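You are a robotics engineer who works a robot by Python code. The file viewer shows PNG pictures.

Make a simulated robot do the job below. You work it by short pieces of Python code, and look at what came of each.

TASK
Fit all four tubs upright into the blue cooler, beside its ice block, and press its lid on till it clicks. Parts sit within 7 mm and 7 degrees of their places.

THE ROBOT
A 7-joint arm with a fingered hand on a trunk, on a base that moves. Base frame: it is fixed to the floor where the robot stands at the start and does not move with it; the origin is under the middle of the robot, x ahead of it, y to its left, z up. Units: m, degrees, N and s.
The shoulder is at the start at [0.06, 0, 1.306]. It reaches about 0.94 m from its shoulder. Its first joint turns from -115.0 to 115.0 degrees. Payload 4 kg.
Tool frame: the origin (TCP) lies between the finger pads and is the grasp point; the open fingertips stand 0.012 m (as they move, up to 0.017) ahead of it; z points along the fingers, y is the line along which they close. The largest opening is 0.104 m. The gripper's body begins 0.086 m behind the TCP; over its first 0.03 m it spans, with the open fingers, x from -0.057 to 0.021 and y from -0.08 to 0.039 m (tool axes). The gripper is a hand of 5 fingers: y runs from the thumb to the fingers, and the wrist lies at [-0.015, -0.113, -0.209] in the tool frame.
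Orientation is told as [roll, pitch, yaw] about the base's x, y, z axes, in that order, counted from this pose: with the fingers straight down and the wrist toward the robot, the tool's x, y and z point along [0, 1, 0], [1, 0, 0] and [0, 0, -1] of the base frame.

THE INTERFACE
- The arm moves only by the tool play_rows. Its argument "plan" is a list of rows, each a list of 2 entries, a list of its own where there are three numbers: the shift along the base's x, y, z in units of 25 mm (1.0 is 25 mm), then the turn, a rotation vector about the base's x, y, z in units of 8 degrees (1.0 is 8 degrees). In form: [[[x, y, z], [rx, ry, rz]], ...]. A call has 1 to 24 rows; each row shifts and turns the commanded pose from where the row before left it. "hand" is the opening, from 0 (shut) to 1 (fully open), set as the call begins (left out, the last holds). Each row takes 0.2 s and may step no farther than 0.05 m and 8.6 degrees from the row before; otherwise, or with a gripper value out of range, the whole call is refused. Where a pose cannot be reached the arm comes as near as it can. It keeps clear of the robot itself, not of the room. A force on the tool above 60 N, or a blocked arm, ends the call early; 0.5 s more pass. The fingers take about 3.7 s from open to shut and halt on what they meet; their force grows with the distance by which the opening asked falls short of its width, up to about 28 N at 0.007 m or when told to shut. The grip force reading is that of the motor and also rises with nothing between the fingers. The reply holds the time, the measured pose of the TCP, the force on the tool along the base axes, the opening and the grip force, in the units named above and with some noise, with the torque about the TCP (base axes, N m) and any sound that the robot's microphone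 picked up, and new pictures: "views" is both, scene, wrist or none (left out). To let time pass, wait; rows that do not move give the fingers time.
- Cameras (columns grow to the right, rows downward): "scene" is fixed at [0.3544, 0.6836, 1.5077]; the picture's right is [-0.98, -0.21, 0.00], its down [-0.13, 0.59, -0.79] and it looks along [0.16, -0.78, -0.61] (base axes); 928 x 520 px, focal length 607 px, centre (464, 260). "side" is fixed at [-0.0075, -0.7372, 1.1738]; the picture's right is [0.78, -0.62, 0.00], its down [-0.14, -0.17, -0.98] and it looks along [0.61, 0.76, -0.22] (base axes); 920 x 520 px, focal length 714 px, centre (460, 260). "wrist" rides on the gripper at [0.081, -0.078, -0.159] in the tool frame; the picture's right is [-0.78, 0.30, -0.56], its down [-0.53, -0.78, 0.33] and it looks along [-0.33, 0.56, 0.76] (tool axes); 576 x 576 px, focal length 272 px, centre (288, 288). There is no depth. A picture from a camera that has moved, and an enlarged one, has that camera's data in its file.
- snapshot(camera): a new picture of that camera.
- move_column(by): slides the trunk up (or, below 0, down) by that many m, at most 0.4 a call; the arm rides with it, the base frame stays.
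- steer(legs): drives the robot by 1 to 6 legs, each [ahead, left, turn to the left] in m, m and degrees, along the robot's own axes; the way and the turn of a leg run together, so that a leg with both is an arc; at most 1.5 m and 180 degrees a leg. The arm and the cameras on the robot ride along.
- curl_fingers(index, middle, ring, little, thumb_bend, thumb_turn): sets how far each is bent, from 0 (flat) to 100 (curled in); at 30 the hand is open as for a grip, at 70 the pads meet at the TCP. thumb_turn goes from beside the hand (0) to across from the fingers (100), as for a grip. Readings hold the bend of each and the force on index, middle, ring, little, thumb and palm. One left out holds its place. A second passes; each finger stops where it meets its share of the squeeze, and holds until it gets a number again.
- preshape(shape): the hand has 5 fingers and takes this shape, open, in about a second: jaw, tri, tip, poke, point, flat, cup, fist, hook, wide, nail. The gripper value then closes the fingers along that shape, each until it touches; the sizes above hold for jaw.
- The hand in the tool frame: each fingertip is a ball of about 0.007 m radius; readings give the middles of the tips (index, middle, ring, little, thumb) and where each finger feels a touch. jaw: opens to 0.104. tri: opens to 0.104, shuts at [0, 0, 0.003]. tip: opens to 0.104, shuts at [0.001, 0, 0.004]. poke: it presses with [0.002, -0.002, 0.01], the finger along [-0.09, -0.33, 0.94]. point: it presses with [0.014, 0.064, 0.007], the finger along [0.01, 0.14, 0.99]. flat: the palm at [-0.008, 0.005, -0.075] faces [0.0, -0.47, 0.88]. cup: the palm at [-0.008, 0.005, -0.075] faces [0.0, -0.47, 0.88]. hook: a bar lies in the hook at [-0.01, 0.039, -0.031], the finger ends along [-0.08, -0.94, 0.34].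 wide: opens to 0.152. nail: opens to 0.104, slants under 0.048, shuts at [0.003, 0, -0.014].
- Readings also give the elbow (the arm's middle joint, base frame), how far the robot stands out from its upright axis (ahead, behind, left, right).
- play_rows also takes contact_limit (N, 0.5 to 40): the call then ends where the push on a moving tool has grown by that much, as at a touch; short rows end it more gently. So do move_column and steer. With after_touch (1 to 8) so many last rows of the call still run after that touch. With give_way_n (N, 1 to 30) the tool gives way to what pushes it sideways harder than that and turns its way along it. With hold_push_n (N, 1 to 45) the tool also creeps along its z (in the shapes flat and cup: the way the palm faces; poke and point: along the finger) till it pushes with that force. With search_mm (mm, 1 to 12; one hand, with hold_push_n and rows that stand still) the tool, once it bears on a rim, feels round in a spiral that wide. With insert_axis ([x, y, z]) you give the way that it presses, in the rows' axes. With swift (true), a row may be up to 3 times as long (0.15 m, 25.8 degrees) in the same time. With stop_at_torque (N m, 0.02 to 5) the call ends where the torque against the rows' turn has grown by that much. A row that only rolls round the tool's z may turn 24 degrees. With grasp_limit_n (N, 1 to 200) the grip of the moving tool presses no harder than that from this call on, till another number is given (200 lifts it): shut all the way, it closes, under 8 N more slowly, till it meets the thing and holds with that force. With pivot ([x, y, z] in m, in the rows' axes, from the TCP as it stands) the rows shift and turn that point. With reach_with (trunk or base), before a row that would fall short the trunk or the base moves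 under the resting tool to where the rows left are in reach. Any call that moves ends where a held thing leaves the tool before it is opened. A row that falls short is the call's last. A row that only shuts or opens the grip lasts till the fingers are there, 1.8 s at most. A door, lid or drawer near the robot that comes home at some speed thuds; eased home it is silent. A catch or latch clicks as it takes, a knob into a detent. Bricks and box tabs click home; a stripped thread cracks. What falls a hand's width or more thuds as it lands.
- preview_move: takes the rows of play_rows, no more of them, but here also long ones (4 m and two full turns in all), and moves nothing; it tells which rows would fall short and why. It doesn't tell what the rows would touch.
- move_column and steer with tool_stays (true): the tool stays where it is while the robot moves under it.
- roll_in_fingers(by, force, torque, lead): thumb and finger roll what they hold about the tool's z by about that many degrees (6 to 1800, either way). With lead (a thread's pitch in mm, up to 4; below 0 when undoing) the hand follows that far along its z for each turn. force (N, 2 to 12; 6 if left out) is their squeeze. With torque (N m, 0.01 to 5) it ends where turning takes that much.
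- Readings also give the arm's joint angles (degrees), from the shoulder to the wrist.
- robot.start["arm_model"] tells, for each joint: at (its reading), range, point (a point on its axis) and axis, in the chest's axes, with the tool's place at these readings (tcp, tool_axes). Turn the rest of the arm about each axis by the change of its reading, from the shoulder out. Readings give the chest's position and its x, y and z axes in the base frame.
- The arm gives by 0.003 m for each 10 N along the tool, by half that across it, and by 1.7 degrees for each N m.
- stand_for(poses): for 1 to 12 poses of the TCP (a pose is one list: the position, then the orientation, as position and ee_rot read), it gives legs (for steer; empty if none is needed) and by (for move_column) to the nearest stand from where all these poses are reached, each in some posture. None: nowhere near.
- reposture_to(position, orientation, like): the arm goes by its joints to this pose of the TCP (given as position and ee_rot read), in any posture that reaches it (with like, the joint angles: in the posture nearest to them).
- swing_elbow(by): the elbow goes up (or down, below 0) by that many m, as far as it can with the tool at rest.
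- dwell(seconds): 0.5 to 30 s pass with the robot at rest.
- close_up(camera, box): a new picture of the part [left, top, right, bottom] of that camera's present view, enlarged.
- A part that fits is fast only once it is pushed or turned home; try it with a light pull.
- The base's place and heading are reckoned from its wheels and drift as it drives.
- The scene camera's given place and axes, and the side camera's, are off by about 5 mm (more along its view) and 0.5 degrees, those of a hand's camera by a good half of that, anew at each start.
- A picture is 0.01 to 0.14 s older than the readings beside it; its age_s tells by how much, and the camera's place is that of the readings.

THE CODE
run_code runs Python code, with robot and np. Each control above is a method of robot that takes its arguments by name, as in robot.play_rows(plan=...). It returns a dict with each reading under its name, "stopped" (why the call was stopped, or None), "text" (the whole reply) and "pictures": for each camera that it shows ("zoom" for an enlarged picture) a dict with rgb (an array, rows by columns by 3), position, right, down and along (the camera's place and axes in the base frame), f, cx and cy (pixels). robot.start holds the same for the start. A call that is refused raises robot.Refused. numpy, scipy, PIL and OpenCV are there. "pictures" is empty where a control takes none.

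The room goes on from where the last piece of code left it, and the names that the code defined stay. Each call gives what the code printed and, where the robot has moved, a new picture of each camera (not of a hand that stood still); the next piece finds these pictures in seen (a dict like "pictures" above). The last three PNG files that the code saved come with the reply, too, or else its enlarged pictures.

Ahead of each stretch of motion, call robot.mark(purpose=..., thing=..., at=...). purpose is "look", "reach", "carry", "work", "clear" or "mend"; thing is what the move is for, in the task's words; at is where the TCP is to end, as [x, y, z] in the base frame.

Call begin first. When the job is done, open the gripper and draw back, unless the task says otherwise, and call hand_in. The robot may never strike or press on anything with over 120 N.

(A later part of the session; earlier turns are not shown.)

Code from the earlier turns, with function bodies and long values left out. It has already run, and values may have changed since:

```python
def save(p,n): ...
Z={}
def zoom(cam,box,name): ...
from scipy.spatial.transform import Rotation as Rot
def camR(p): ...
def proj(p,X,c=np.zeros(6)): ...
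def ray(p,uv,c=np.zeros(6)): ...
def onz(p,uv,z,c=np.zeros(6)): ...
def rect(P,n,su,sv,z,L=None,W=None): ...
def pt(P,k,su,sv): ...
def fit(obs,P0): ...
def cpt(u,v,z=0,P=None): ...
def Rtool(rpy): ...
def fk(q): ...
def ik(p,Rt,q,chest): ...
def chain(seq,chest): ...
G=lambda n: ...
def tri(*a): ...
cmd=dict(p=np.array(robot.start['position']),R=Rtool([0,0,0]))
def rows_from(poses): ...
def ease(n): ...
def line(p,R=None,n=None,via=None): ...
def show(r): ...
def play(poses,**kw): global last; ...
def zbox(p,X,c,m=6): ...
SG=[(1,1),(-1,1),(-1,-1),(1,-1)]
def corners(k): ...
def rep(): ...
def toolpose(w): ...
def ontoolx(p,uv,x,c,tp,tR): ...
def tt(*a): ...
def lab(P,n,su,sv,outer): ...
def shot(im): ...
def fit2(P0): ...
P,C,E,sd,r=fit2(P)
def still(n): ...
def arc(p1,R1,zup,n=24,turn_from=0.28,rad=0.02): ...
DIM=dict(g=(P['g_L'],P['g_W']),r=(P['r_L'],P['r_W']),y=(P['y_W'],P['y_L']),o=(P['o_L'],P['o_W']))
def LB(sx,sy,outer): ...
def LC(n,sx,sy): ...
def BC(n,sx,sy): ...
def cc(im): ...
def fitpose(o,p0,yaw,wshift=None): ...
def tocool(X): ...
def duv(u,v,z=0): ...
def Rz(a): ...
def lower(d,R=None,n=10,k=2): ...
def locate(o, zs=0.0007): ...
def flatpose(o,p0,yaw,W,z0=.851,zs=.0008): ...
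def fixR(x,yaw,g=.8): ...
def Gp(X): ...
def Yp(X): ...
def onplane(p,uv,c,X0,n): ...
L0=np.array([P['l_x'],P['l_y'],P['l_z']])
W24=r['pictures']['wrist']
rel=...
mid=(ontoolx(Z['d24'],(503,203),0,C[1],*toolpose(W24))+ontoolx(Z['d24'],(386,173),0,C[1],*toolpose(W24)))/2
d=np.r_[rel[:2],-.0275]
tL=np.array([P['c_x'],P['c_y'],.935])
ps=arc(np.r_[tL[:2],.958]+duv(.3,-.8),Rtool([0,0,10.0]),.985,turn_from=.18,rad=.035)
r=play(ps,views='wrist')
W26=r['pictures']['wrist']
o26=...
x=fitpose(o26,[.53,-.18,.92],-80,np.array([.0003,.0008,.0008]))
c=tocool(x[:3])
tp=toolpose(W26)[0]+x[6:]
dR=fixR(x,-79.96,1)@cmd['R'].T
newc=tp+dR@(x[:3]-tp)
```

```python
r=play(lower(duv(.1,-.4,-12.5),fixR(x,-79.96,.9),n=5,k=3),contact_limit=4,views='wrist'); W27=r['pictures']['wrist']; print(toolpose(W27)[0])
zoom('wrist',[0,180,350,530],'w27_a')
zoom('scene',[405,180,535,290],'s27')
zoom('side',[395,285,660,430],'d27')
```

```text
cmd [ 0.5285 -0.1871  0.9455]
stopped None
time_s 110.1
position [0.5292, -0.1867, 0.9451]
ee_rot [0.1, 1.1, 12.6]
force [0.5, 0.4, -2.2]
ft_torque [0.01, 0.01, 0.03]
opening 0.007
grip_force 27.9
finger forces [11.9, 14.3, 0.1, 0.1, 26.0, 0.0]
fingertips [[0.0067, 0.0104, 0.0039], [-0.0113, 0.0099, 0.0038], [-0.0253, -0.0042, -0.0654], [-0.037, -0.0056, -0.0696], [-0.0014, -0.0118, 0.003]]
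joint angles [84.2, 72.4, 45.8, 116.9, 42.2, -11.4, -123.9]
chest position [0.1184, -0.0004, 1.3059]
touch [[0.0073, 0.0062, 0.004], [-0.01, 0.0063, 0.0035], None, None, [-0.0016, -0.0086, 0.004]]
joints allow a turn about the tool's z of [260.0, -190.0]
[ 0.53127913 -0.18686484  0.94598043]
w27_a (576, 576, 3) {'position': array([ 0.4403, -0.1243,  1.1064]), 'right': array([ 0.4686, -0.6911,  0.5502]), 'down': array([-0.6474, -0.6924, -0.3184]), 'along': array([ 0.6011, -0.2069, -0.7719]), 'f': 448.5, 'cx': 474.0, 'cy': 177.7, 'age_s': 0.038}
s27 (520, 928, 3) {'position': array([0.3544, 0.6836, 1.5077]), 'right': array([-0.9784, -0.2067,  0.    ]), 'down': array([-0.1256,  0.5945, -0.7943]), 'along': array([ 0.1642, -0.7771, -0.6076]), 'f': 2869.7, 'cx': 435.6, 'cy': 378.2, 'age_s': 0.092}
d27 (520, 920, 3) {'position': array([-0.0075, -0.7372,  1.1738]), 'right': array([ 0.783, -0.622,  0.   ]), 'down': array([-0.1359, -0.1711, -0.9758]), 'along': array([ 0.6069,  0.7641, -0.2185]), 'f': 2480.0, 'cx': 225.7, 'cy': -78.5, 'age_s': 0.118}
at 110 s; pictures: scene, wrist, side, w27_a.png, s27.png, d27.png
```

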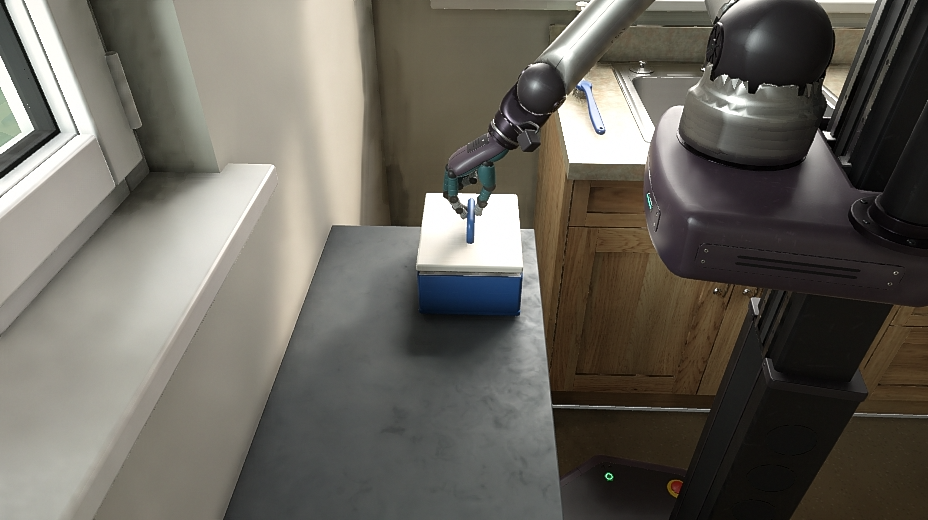

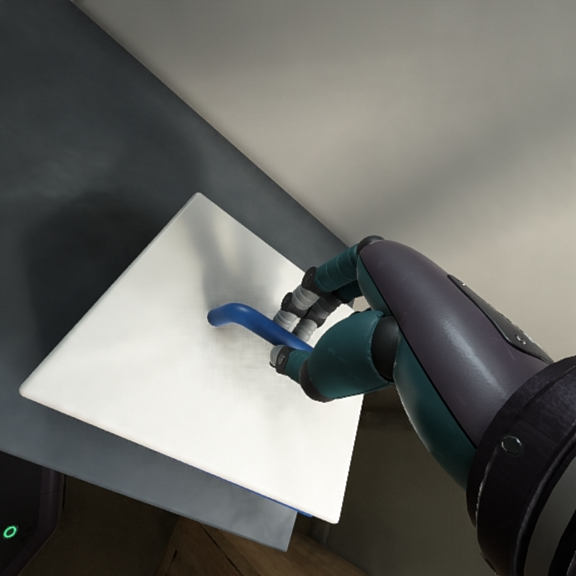

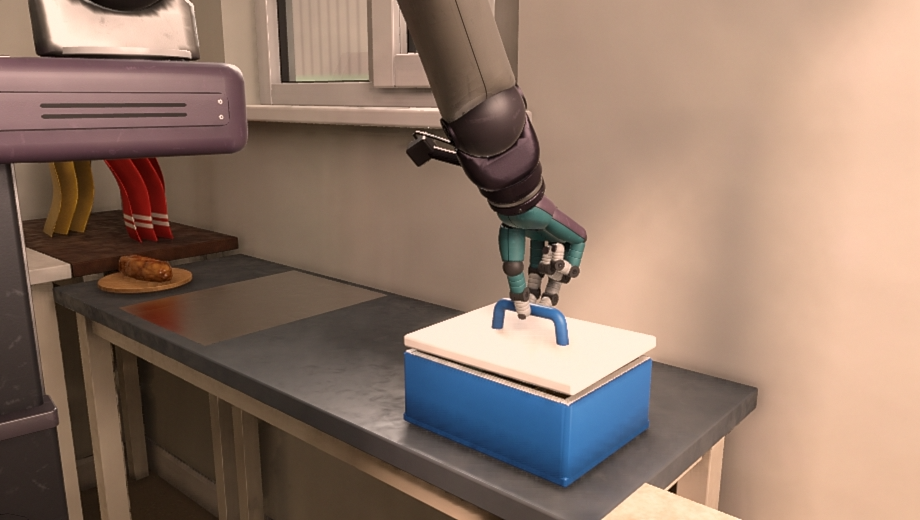

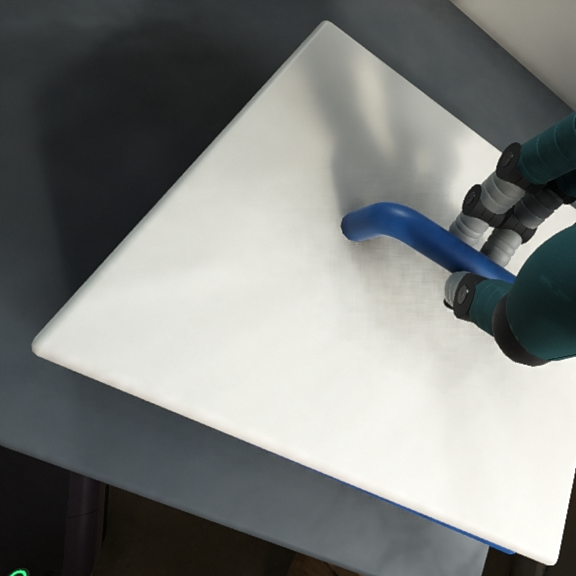

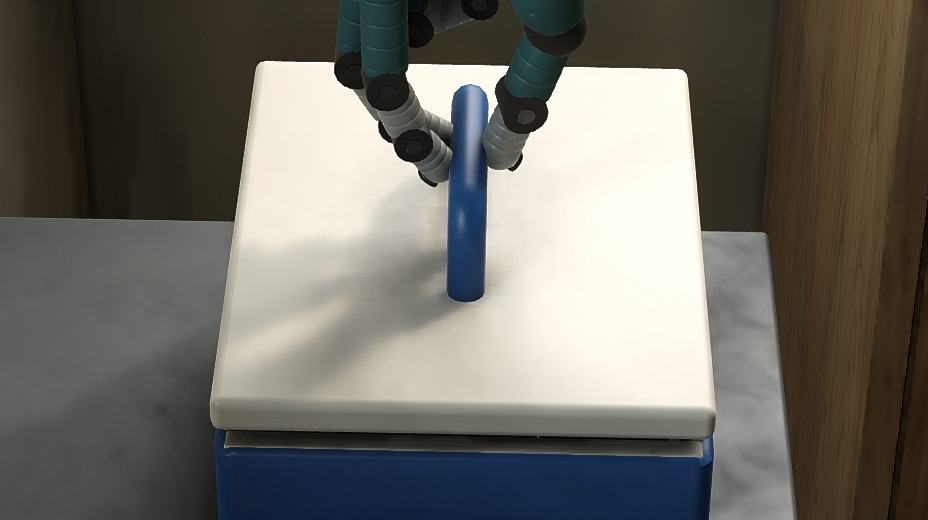

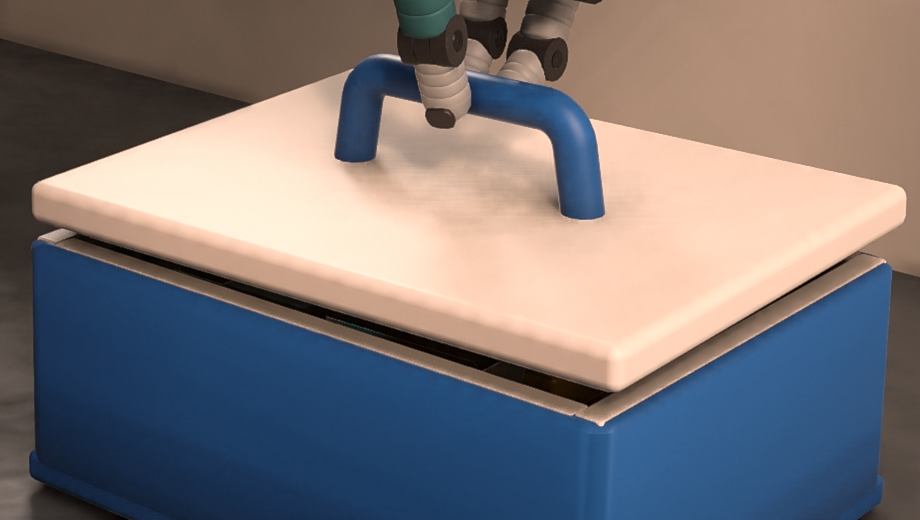

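```python
o27=[('w27_a',LC('l',-1,1),328,19,.7),('w27_a',LC('l',-1,-1),31,347,.7),('w27_a',LC('l',1,-1),555,568,.7),
('s27',LC('l',1,1),258,60,.7),('s27',LC('l',1,-1),687,70,.7),('s27',LC('l',-1,1),210,404,.7),('s27',LC('l',-1,-1),716,413,.7),
('d27',LC('l',-1,-1),31,184,.7),('d27',LC('l',1,-1),616,351,.7),('d27',LC('l',1,1),907,186,.7),('d27',[.045,0,.001],583,213,.7),('d27',[-.045,0,.001],355,157,.7),('s27',[-.045,0,.001],465,292,.7)]
x=fitpose(o27,[.53,-.18,.91],-80,np.array([.0003,.0008,.0008])); c=tocool(x[:3]); print(c, tocool(x[:3]+Rot.from_euler('xyz',x[3:6],degrees=True).apply([0,0,-.019])))
tp=toolpose(W27)[0]+x[6:]
Rn=fixR(x,-79.96,.8); dR=Rn@cmd['R'].T; newc=tocool(tp+dR@(x[:3]-tp)); print(newc, np.degrees(Rot.from_matrix(dR).as_rotvec()))
d=np.array([75.5,100.5])-newc[:2]; print(d)
if abs(d).max()<3.5 and abs(x[5]+80)<2:
    r=play(lower(duv(*d,-12.5),Rn,n=8,k=2),contact_limit=6,views='wrist'); W28=r['pictures']['wrist']; print(toolpose(W28)[0])
    zoom('wrist',[0,180,350,530],'w28_a')
    zoom('scene',[405,180,535,290],'s28')
    zoom('side',[395,285,660,430],'d28')
```

```text
pose [ 529.7 -186.8  911. ] [  0.68  -0.78 -79.56] wshift [-0.7  1.5  0.5] rms 0.97
[ 77.1  99.2 911. ] [ 77.4  99.  892. ]
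[ 76.8  99.6 911. ] [ 0.51405733  0.64838885 -0.39993081]
[-1.3  0.9]
cmd [ 0.5269 -0.1864  0.9379]
stopped stopped in row 8: the force on the tool changed by as much as was asked; the commanded pose now lies on the row's line, as far along as the tool got
time_s 112.1
position [0.5269, -0.1864, 0.9379]
ee_rot [0.8, 1.9, 12.5]
force [1.0, 0.7, -0.4]
ft_torque [-0.02, 0.02, -0.06]
opening 0.0066
grip_force 27.8
finger forces [14.8, 14.5, 0.1, 0.1, 28.0, 0.0]
fingertips [[0.0096, 0.0099, 0.0039], [-0.01, 0.0102, 0.0029], [-0.0253, -0.0042, -0.0654], [-0.037, -0.0056, -0.0696], [-0.0004, -0.0123, 0.0032]]
joint angles [83.2, 72.7, 44.6, 116.1, 42.3, -10.8, -123.4]
chest position [0.1185, -0.0004, 1.3059]
touch [[0.0097, 0.0061, 0.0032], [-0.0092, 0.005, 0.0034], None, None, [-0.0004, -0.0083, 0.0027]]
joints allow a turn about the tool's z of [250.0, -190.0]
stopped in row 8 the force on the tool changed by as much as was asked; the commanded pose now lies on the row's line, as far along as the tool got
[ 0.5293685  -0.18635307  0.93864025]
w28_a (576, 576, 3) {'position': array([ 0.441 , -0.1248,  1.1009]), 'right': array([ 0.4751, -0.6965,  0.5377]), 'down': array([-0.654 , -0.6883, -0.3139]), 'along': array([ 0.5888, -0.2025, -0.7826]), 'f': 448.5, 'cx': 474.0, 'cy': 177.7, 'age_s': 0.051}
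s28 (520, 928, 3) {'position': array([0.3544, 0.6836, 1.5077]), 'right': array([-0.9784, -0.2067,  0.    ]), 'down': array([-0.1256,  0.5945, -0.7943]), 'along': array([ 0.1642, -0.7771, -0.6076]), 'f': 2869.7, 'cx': 435.6, 'cy': 378.2, 'age_s': 0.104}
d28 (520, 920, 3) {'position': array([-0.0075, -0.7372,  1.1738]), 'right': array([ 0.783, -0.622,  0.   ]), 'down': array([-0.1359, -0.1711, -0.9758]), 'along': array([ 0.6069,  0.7641, -0.2185]), 'f': 2480.0, 'cx': 225.7, 'cy': -78.5, 'age_s': 0.064}
at 112 s; pictures: scene, wrist, side, w28_a.png, s28.png, d28.png
```

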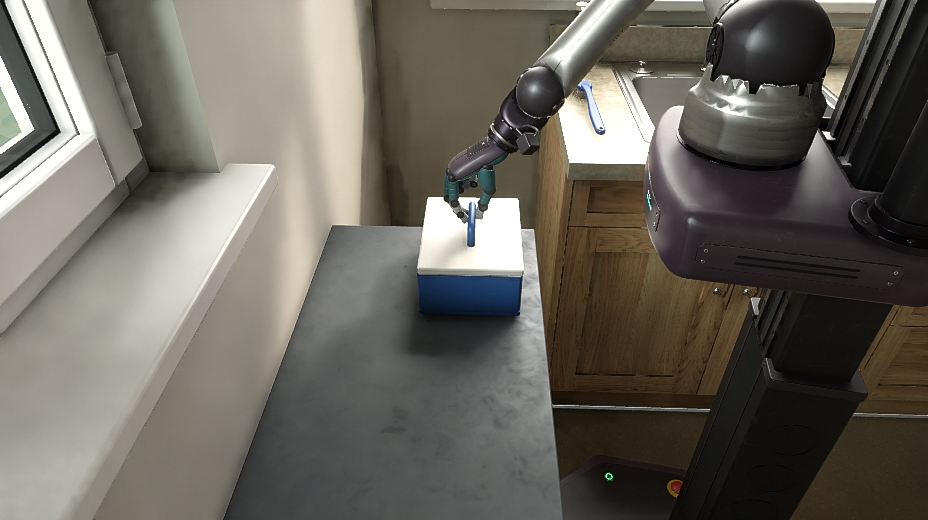

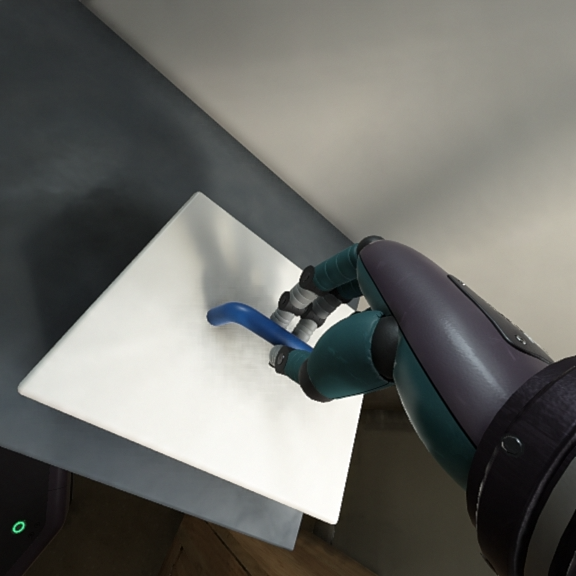

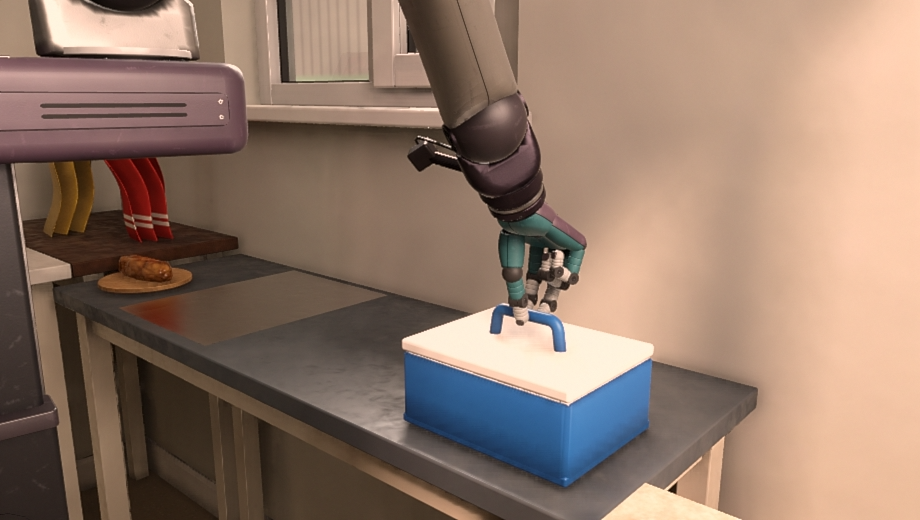

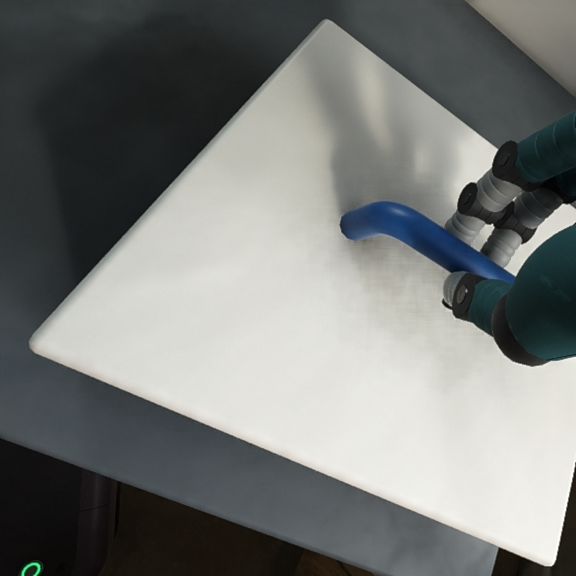

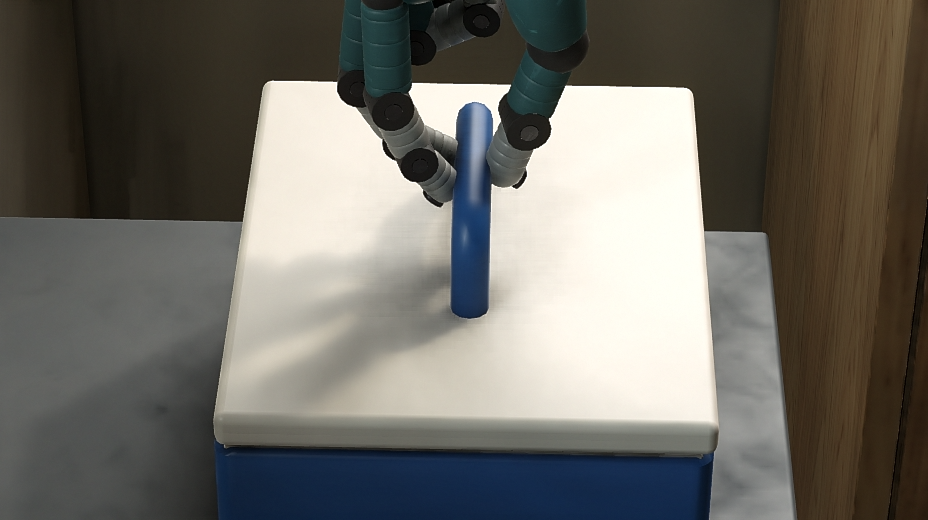

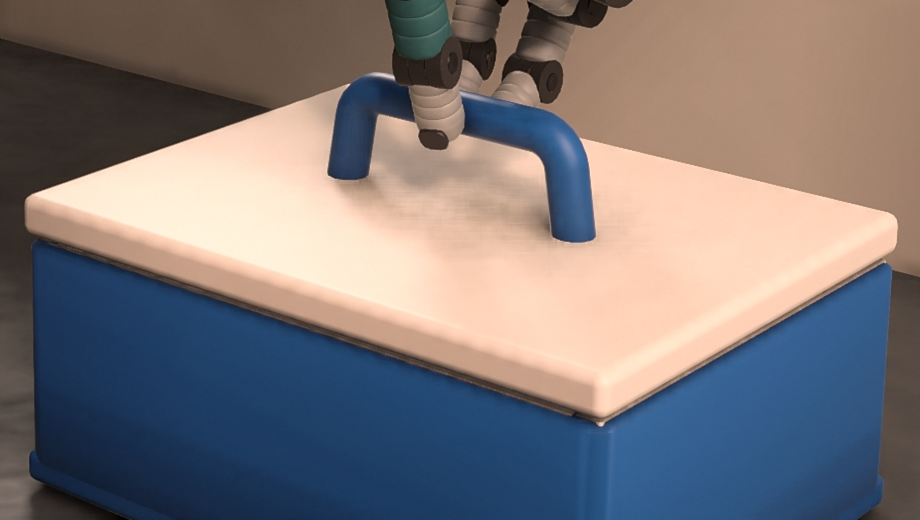

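```python
o28=[('s28',LC('l',1,1),265,80,.7),('s28',LC('l',1,-1),692,88,.7),('s28',LC('l',-1,1),214,420,.7),('s28',LC('l',-1,-1),719,428,.7),
('d28',LC('l',-1,-1),24,197,.7),('d28',LC('l',1,-1),601,378,.7),('d28',LC('l',1,1),898,214,.7),('d28',[.045,0,.001],574,237,.7),('d28',[-.045,0,.001],348,175,.7),('s28',[-.045,0,.001],469,309,.7)]
x=fitpose(o28,[.53,-.18,.91],-80); print(tocool(x[:3]))
robot.mark(purpose='work',thing='cooler lid',at=[.528,-.186,.935])
p_seat=cmd['p'].copy()
r=play([(cmd['p']-[0,0,.001*(i+1)],cmd['R']) for i in range(11)],contact_limit=26,views='wrist'); print(r['text'])
zoom('side',[395,285,660,430],'d29')
zoom('scene',[405,180,535,290],'s29')
```

```text
pose [ 527.5 -185.4  904.2] [  0.05  -0.17 -79.82] wshift [0. 0. 0.] rms 0.76
[ 75.2 101.  904.2]
cmd [ 0.5269 -0.1864  0.9269]
stopped None
time_s 114.9
position [0.5262, -0.186, 0.9252]
ee_rot [0.8, 1.9, 12.4]
force [0.3, -0.1, -1.5]
ft_torque [-0.01, 0.0, -0.03]
opening 0.0025
grip_force 28.3
finger forces [2.3, 0.1, 0.0, 0.1, 0.0, 0.0]
fingertips [[0.0084, 0.0045, 0.002], [-0.008, 0.0027, 0.0012], [-0.0253, -0.0042, -0.0654], [-0.037, -0.0056, -0.0696], [0.0013, -0.0014, -0.0005]]
joint angles [83.6, 75.3, 44.5, 115.2, 40.4, -11.9, -123.5]
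chest position [0.1183, -0.0003, 1.3058]
touch [[0.0089, 0.0116, -0.0139], None, None, None, None]
joints allow a turn about the tool's z of [90.0, -190.0]
time_s: 114.9
position: [0.5262, -0.186, 0.9252]
ee_rot: [0.8, 1.9, 12.4]
force: [0.3, -0.1, -1.5]
ft_torque: [-0.01, 0.0, -0.03]
opening: 0.0025
grip_force: 28.3
shape: tri
bend: [71.0, 72.0, 100.0, 100.0, 70.0, 100.0]
finger forces: [2.3, 0.1, 0.0, 0.1, 0.0, 0.0]
fingertips: [[0.0084, 0.0045, 0.002], [-0.008, 0.0027, 0.0012], [-0.0253, -0.0042, -0.0654], [-0.037, -0.0056, -0.0696], [0.0013, -0.0014, -0.0005]]
touch: [[0.0089, 0.0116, -0.0139], -, -, -, -]
joint angles: [83.6, 75.3, 44.5, 115.2, 40.4, -11.9, -123.5]
elbow: [0.2133, -0.3343, 1.3944]
joints allow a turn about the tool's z of: [90.0, -190.0]
trunk travel left (down, up): [-0.886, 0.104]
robot x, y, heading: [0.1167, -0.0007, 0.2]
stands out: [0.459, 0.276, 0.276, 0.411]
chest position: [0.1183, -0.0003, 1.3058]
chest axes: [[1.0, -0.0008, -0.0008], [0.0008, 1.0, 0.0009], [0.0008, -0.0009, 1.0]]
d29 (520, 920, 3) {'position': array([-0.0075, -0.7372,  1.1738]), 'right': array([ 0.783, -0.622,  0.   ]), 'down': array([-0.1359, -0.1711, -0.9758]), 'along': array([ 0.6069,  0.7641, -0.2185]), 'f': 2480.0, 'cx': 225.7, 'cy': -78.5, 'age_s': 0.119}
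s29 (520, 928, 3) {'position': array([0.3544, 0.6836, 1.5077]), 'right': array([-0.9784, -0.2067,  0.    ]), 'down': array([-0.1256,  0.5945, -0.7943]), 'along': array([ 0.1642, -0.7771, -0.6076]), 'f': 2869.7, 'cx': 435.6, 'cy': 378.2, 'age_s': 0.092}
at 115 s; pictures: scene, wrist, side, d29.png, s29.png
```

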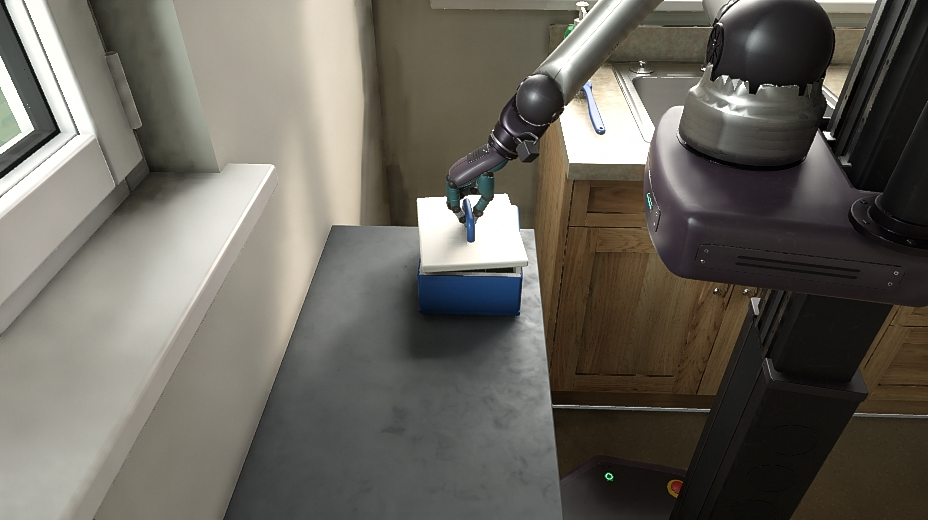

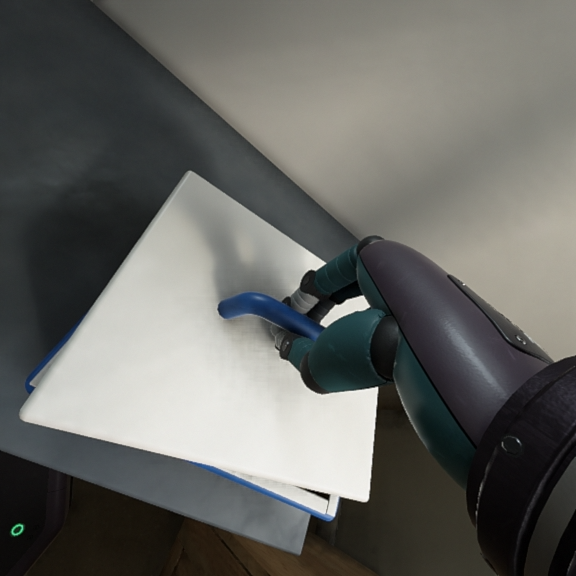

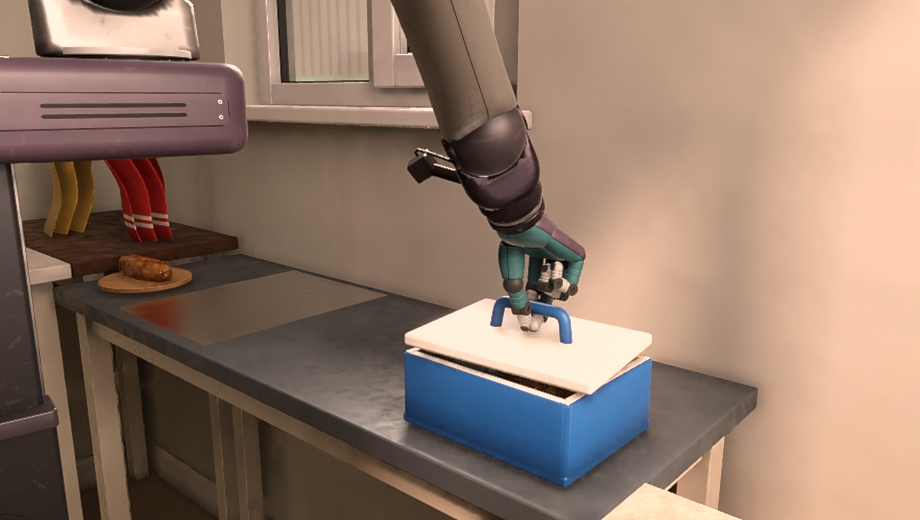

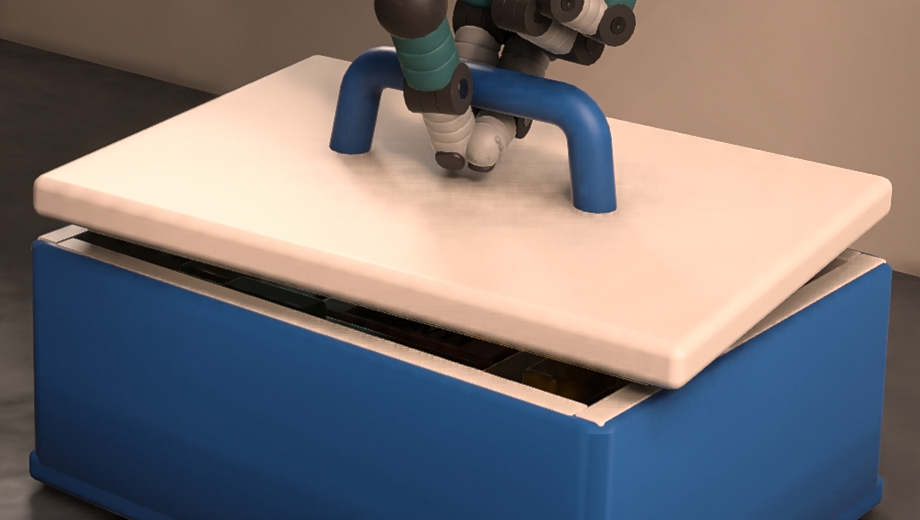

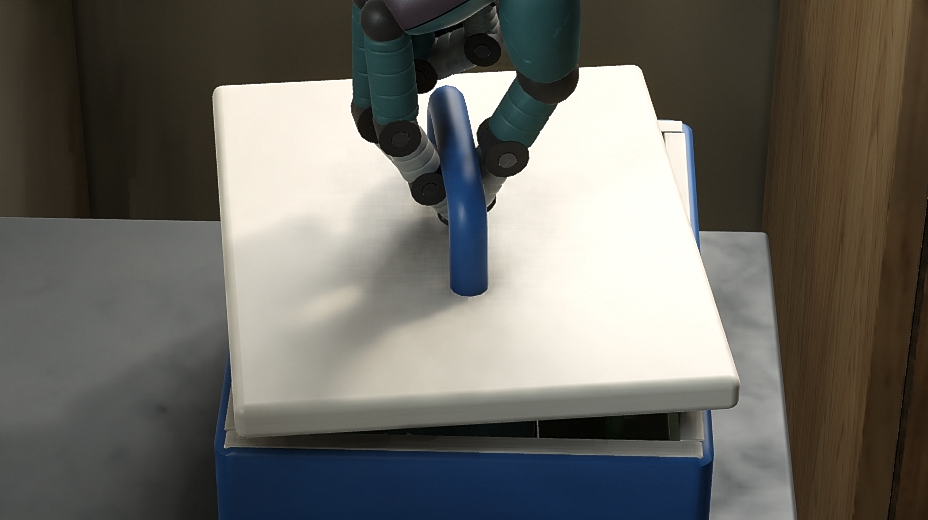

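```python
W29=r['pictures']['wrist']; Z['w29']=W29
o29=[('w29',LC('l',-1,1),190,169,.7),('w29',LC('l',-1,-1),19,416,.7),('w29',LC('l',1,-1),369,503,.7),
('s29',LC('l',1,1),213,88,.7),('s29',LC('l',1,-1),640,65,.7),('s29',LC('l',-1,1),233,413,.7),('s29',LC('l',-1,-1),739,382,.7),
('d29',LC('l',-1,-1),33,181,.7),('d29',LC('l',1,-1),680,349,.7),('d29',LC('l',1,1),893,178,.7),('d29',LC('l',-1,1),316,54,.7),('d29',[.045,0,.001],594,207,.7),('d29',[-.045,0,.001],350,150,.7),('s29',[-.045,0,.001],469,286,.7)]
def lidrep(o,W):
    x=fitpose(o,[.53,-.18,.91],-80,np.array([0,.001,.0006])); R=Rot.from_euler('xyz',x[3:6],degrees=True)
    print(tocool(x[:3]),'plug corners',[tocool(x[:3]+R.apply([a*.099,b*.074,-.0188])) for a,b in SG])
    tp,tR=toolpose(W); tp=tp+x[6:]; print('bar in tool',(tR.T@(x[:3]+R.apply([0,0,.0315])-tp)*1000).round(1),'tcp',tocool(tp))
    return x,tp
x,tp=lidrep(o29,W29)
zoom('wrist',[215,260,365,410],'w29_f')
zoom('side',[475,265,605,350],'d29f')
zoom('scene',[430,160,520,247],'s29f')
```

```text
pose [ 533.7 -184.6  911.8] [  0.24   1.61 -72.47] wshift [-0.4  1.4  0.7] rms 0.81
[ 81.5 100.8 911.8] plug corners [array([167.8,  12.8, 890.5]), array([142. , 209.1, 896.1]), array([ -4.8, 189.8, 895.4]), array([ 21. ,  -6.4, 889.9])]
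bar in tool [ -1.2   4.7 -18. ] tcp [ 76.2 101.  925.4]
w29_f (576, 576, 3) {'position': array([ 0.4403, -0.1253,  1.087 ]), 'right': array([ 0.4743, -0.6976,  0.537 ]), 'down': array([-0.6537, -0.6877, -0.3159]), 'along': array([ 0.5896, -0.2012, -0.7822]), 'f': 1046.4, 'cx': 280.3, 'cy': 107.5, 'age_s': 0.039}
d29f (520, 920, 3) {'position': array([-0.0075, -0.7372,  1.1738]), 'right': array([ 0.783, -0.622,  0.   ]), 'down': array([-0.1359, -0.1711, -0.9758]), 'along': array([ 0.6069,  0.7641, -0.2185]), 'f': 4370.1, 'cx': -29.4, 'cy': -30.6, 'age_s': 0.119}
s29f (520, 928, 3) {'position': array([0.3544, 0.6836, 1.5077]), 'right': array([-0.9784, -0.2067,  0.    ]), 'down': array([-0.1256,  0.5945, -0.7943]), 'along': array([ 0.1642, -0.7771, -0.6076]), 'f': 3628.3, 'cx': 398.3, 'cy': 597.7, 'age_s': 0.092}
at 115 s; pictures: w29_f.png, d29f.png, s29f.png
```

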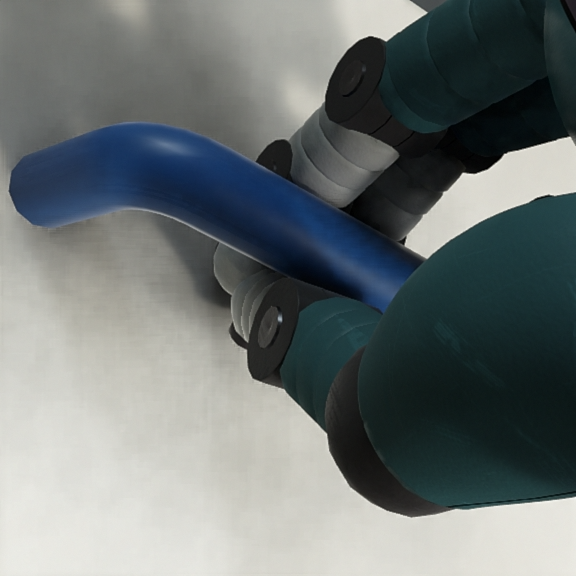

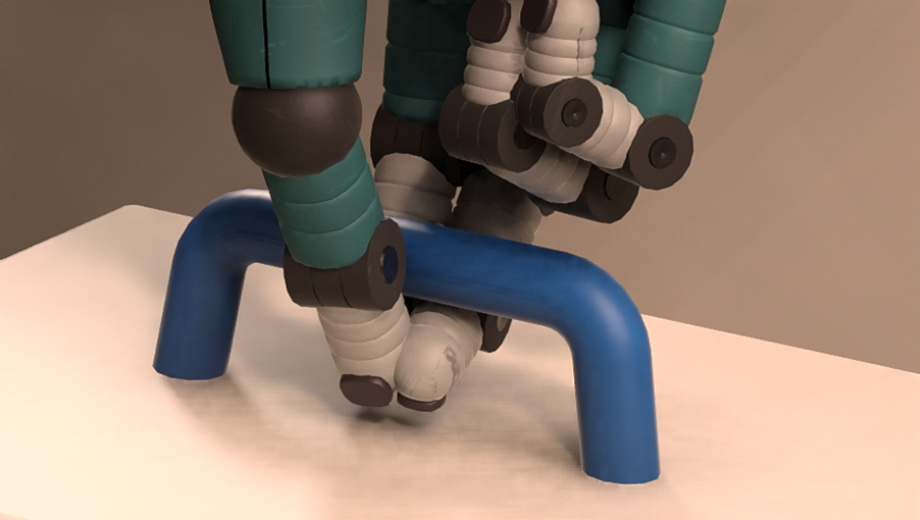

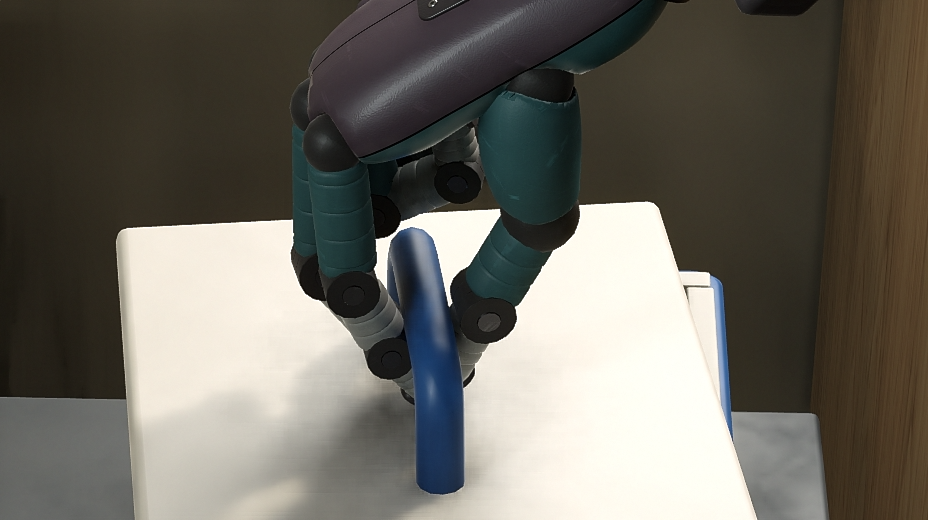

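```python
robot.mark(purpose='mend',thing='cooler lid',at=[.533,-.186,.9425])
r=play(line(cmd['p']+[0,0,-.004],n=3))
ps=still(4)+line(cmd['p']+duv(5.5,0,21.5),Rtool([0,0,17.3]),n=6)
r=play(ps,hand=.34,views='wrist'); W30=r['pictures']['wrist']; Z['w30']=W30; print(toolpose(W30)[0])
zoom('side',[395,285,660,430],'d30')
zoom('scene',[405,180,535,290],'s30')
```

```text
cmd [ 0.5269 -0.1864  0.9229]
stopped None
time_s 116.0
position [0.5274, -0.1861, 0.9222]
ee_rot [0.8, 1.9, 12.4]
force [-0.1, 0.2, -2.0]
ft_torque [-0.02, 0.01, 0.0]
opening 0.0015
grip_force 27.7
finger forces [5.6, 0.0, 0.0, 0.1, 0.0, 0.0]
fingertips [[0.0035, 0.007, 0.0025], [-0.0088, 0.0004, 0.0008], [-0.0253, -0.0042, -0.0654], [-0.037, -0.0056, -0.0696], [0.0013, -0.0005, 0.0]]
joint angles [83.7, 76.0, 44.5, 115.0, 39.9, -12.1, -123.5]
chest position [0.1184, -0.0004, 1.3059]
touch [[0.0009, 0.0158, -0.013], None, None, None, None]
joints allow a turn about the tool's z of [90.0, -190.0]
cmd [ 0.5323 -0.1854  0.9444]
stopped None
time_s 119.6
position [0.5323, -0.1843, 0.9433]
ee_rot [0.0, -0.3, 17.2]
force [-0.1, 0.5, 0.4]
ft_torque [-0.02, -0.01, -0.03]
opening 0.0351
grip_force 0.1
finger forces [0.1, 0.0, 0.1, 0.1, 0.0, 0.0]
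fingertips [[0.0091, 0.0249, 0.0039], [-0.0092, 0.025, 0.004], [-0.0241, -0.007, -0.0551], [-0.0374, -0.0077, -0.062], [-0.0007, -0.0251, 0.003]]
joint angles [82.7, 71.4, 43.8, 115.5, 39.7, -6.3, -124.2]
chest position [0.1182, -0.0003, 1.3059]
joints allow a turn about the tool's z of [90.0, -180.0]
[ 0.53236506 -0.18479311  0.94446718]
d30 (520, 920, 3) {'position': array([-0.0075, -0.7372,  1.1738]), 'right': array([ 0.783, -0.622,  0.   ]), 'down': array([-0.1359, -0.1711, -0.9758]), 'along': array([ 0.6069,  0.7641, -0.2185]), 'f': 2480.0, 'cx': 225.7, 'cy': -78.5, 'age_s': 0.109}
s30 (520, 928, 3) {'position': array([0.3544, 0.6836, 1.5077]), 'right': array([-0.9784, -0.2067,  0.    ]), 'down': array([-0.1256,  0.5945, -0.7943]), 'along': array([ 0.1642, -0.7771, -0.6076]), 'f': 2869.7, 'cx': 435.6, 'cy': 378.2, 'age_s': 0.082}
at 120 s; pictures: scene, wrist, side, d30.png, s30.png
```

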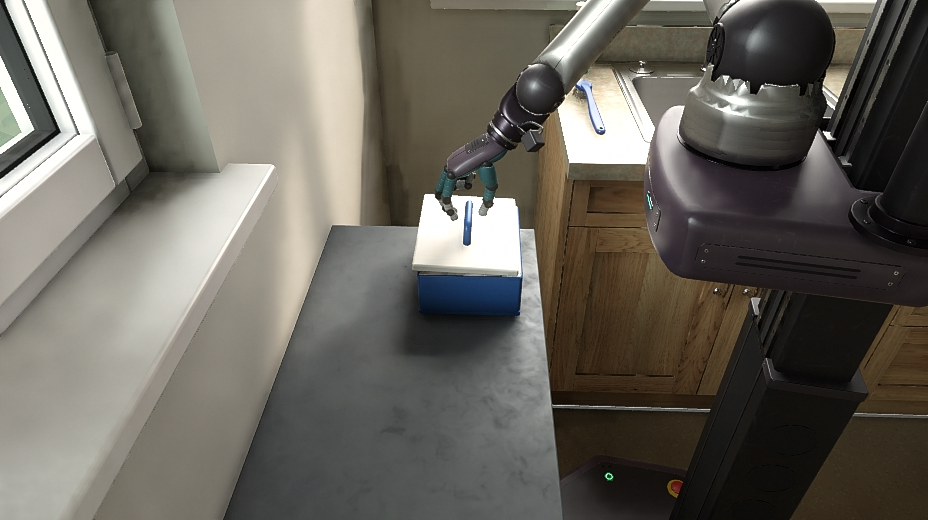

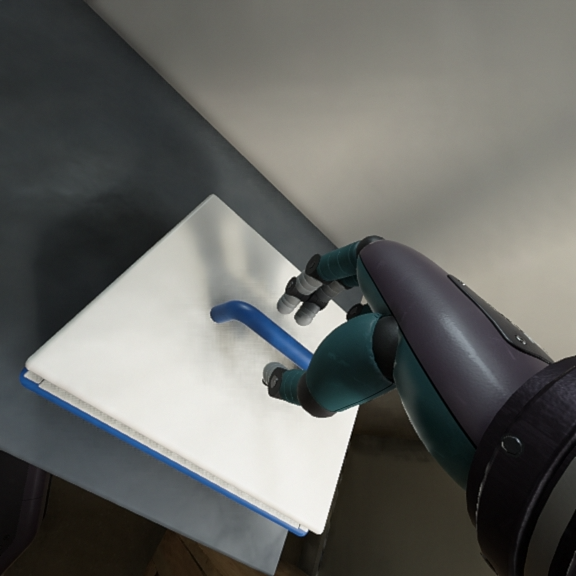

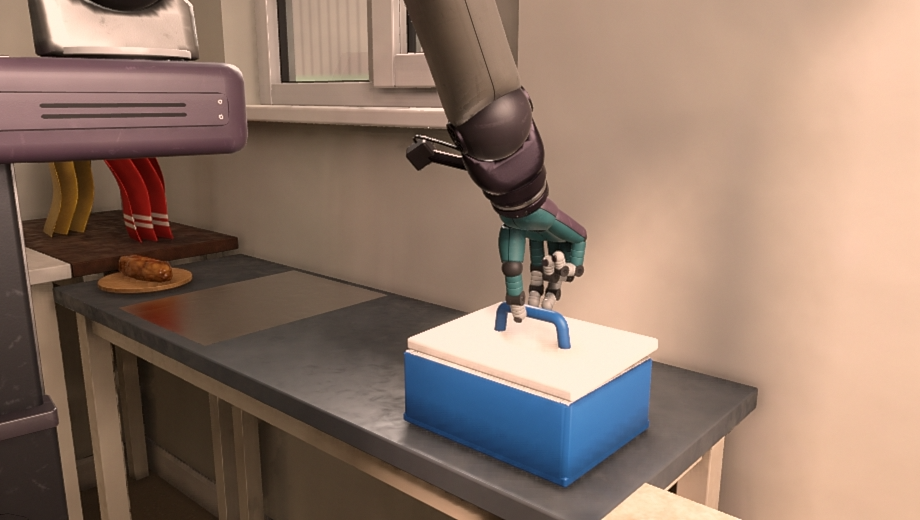

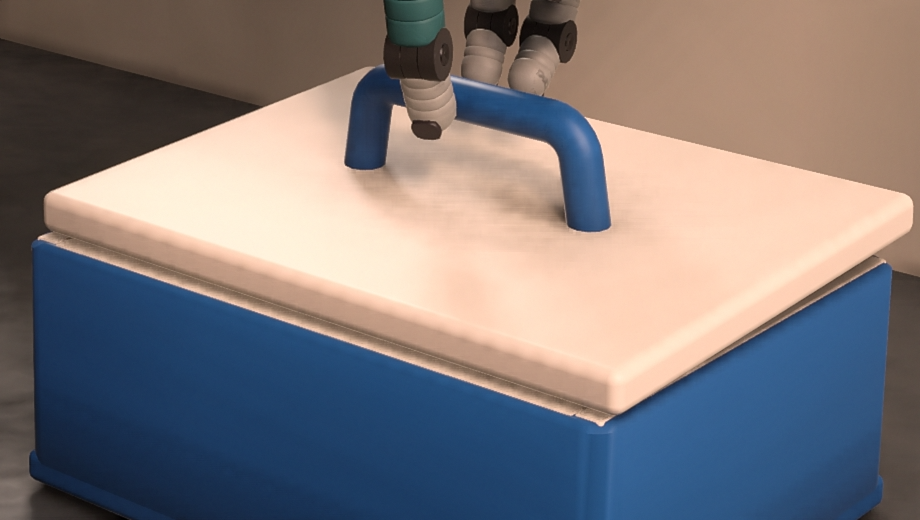

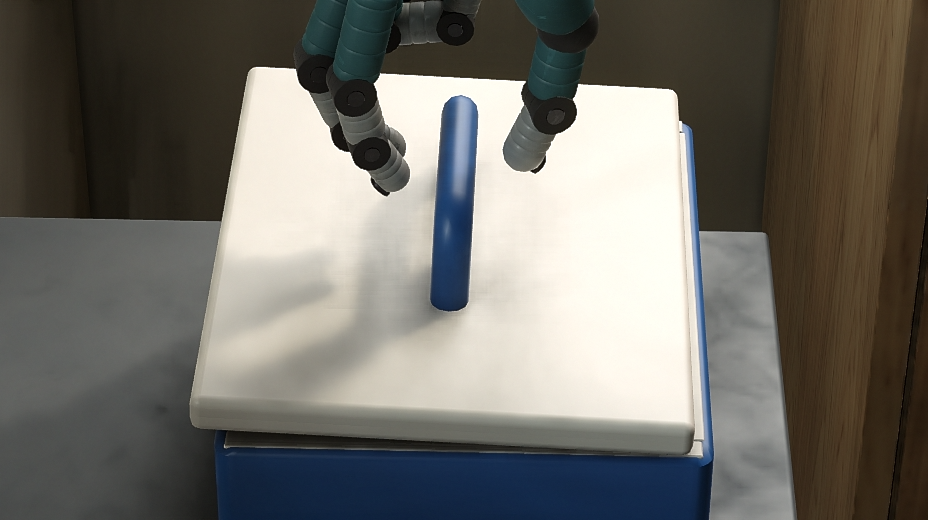

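```python
o30=[('w30',LC('l',-1,1),214,193,.7),('w30',LC('l',-1,-1),24.5,362,.7),('w30',LC('l',1,-1),321,536,.7),
('s30',LC('l',1,1),249,66,.7),('s30',LC('l',1,-1),677,90,.7),('s30',LC('l',-1,1),190,402,.7),('s30',LC('l',-1,-1),694,428,.7),
('d30',LC('l',-1,-1),44,194,.7),('d30',LC('l',1,-1),615,376,.7),('d30',LC('l',1,1),914,196,.7),('d30',[.045,0,.001],589,226,.7),('d30',[-.045,0,.001],365,164,.7),('s30',[-.045,0,.001],449,302,.7)]
x,tp=lidrep(o30,W30); X30=x
barc=x[:3]+Rot.from_euler('xyz',x[3:6],degrees=True).apply([0,0,.0315])
d=barc+duv(.8,0,3.6)-tp; print(d)
if abs(d).max()<.008:
    r=play(line(cmd['p']+d,Rtool([0,0,x[5]+90.5]),n=3))
    r=play(still(2),hand=0,grasp_limit_n=20,views='wrist'); W31=r['pictures']['wrist']; Z['w31']=W31
    zoom('side',[395,285,660,430],'d31')
    zoom('scene',[405,180,535,290],'s31')
```

```text
pose [ 534.6 -185.6  906.4] [  2.27  -0.02 -80.53] wshift [0.9 0.8 0.5] rms 0.91
[ 82.1  99.7 906.4] plug corners [array([155.8,  -0.1, 890.6]), array([157.8, 197.9, 890.5]), array([  9.9, 199.4, 884.7]), array([  8. ,   1.4, 884.7])]
bar in tool [-1.7 -0.5  7.1] tcp [ 81.2 101.4 944.9]
[ 0.00080609 -0.00163826 -0.00346932]
cmd [ 0.5331 -0.1871  0.9409]
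stopped None
time_s 120.6
position [0.5335, -0.1871, 0.941]
ee_rot [-0.2, -0.2, 10.1]
force [-0.3, 0.6, -0.1]
ft_torque [-0.04, 0.02, 0.04]
opening 0.0351
grip_force 0.0
finger forces [0.0, 0.0, 0.1, 0.2, 0.0, 0.1]
fingertips [[0.0091, 0.0249, 0.0039], [-0.0092, 0.025, 0.004], [-0.0241, -0.007, -0.0551], [-0.0374, -0.0077, -0.062], [-0.0007, -0.0251, 0.003]]
joint angles [86.3, 75.8, 48.1, 117.2, 38.3, -15.3, -121.2]
chest position [0.1181, -0.0004, 1.3059]
joints allow a turn about the tool's z of [90.0, -190.0]
cmd [ 0.5331 -0.1871  0.9409]
stopped None
time_s 122.8
position [0.5336, -0.1873, 0.941]
ee_rot [-0.1, -0.1, 10.0]
force [0.0, -0.2, 0.4]
ft_torque [0.04, 0.04, -0.09]
opening 0.0068
grip_force 20.3
finger forces [11.3, 7.0, 0.0, 0.1, 18.5, 0.0]
fingertips [[0.0096, 0.009, 0.0035], [-0.0095, 0.0101, 0.0031], [-0.0251, -0.0063, -0.0629], [-0.0364, -0.0077, -0.0676], [0.0004, -0.013, 0.0032]]
joint angles [86.3, 75.8, 48.1, 117.2, 38.4, -15.3, -121.1]
chest position [0.1182, -0.0003, 1.3059]
mean force [0.11, 0.21, 0.13]
touch [[0.0095, 0.0053, 0.0041], [-0.0089, 0.0055, 0.0048], None, None, [0.0001, -0.0094, 0.0039]]
joints allow a turn about the tool's z of [90.0, -190.0]
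d31 (520, 920, 3) {'position': array([-0.0075, -0.7372,  1.1738]), 'right': array([ 0.783, -0.622,  0.   ]), 'down': array([-0.1359, -0.1711, -0.9758]), 'along': array([ 0.6069,  0.7641, -0.2185]), 'f': 2480.0, 'cx': 225.7, 'cy': -78.5, 'age_s': 0.087}
s31 (520, 928, 3) {'position': array([0.3544, 0.6836, 1.5077]), 'right': array([-0.9784, -0.2067,  0.    ]), 'down': array([-0.1256,  0.5945, -0.7943]), 'along': array([ 0.1642, -0.7771, -0.6076]), 'f': 2869.7, 'cx': 435.6, 'cy': 378.2, 'age_s': 0.127}
at 123 s; pictures: scene, wrist, side, d31.png, s31.png
```

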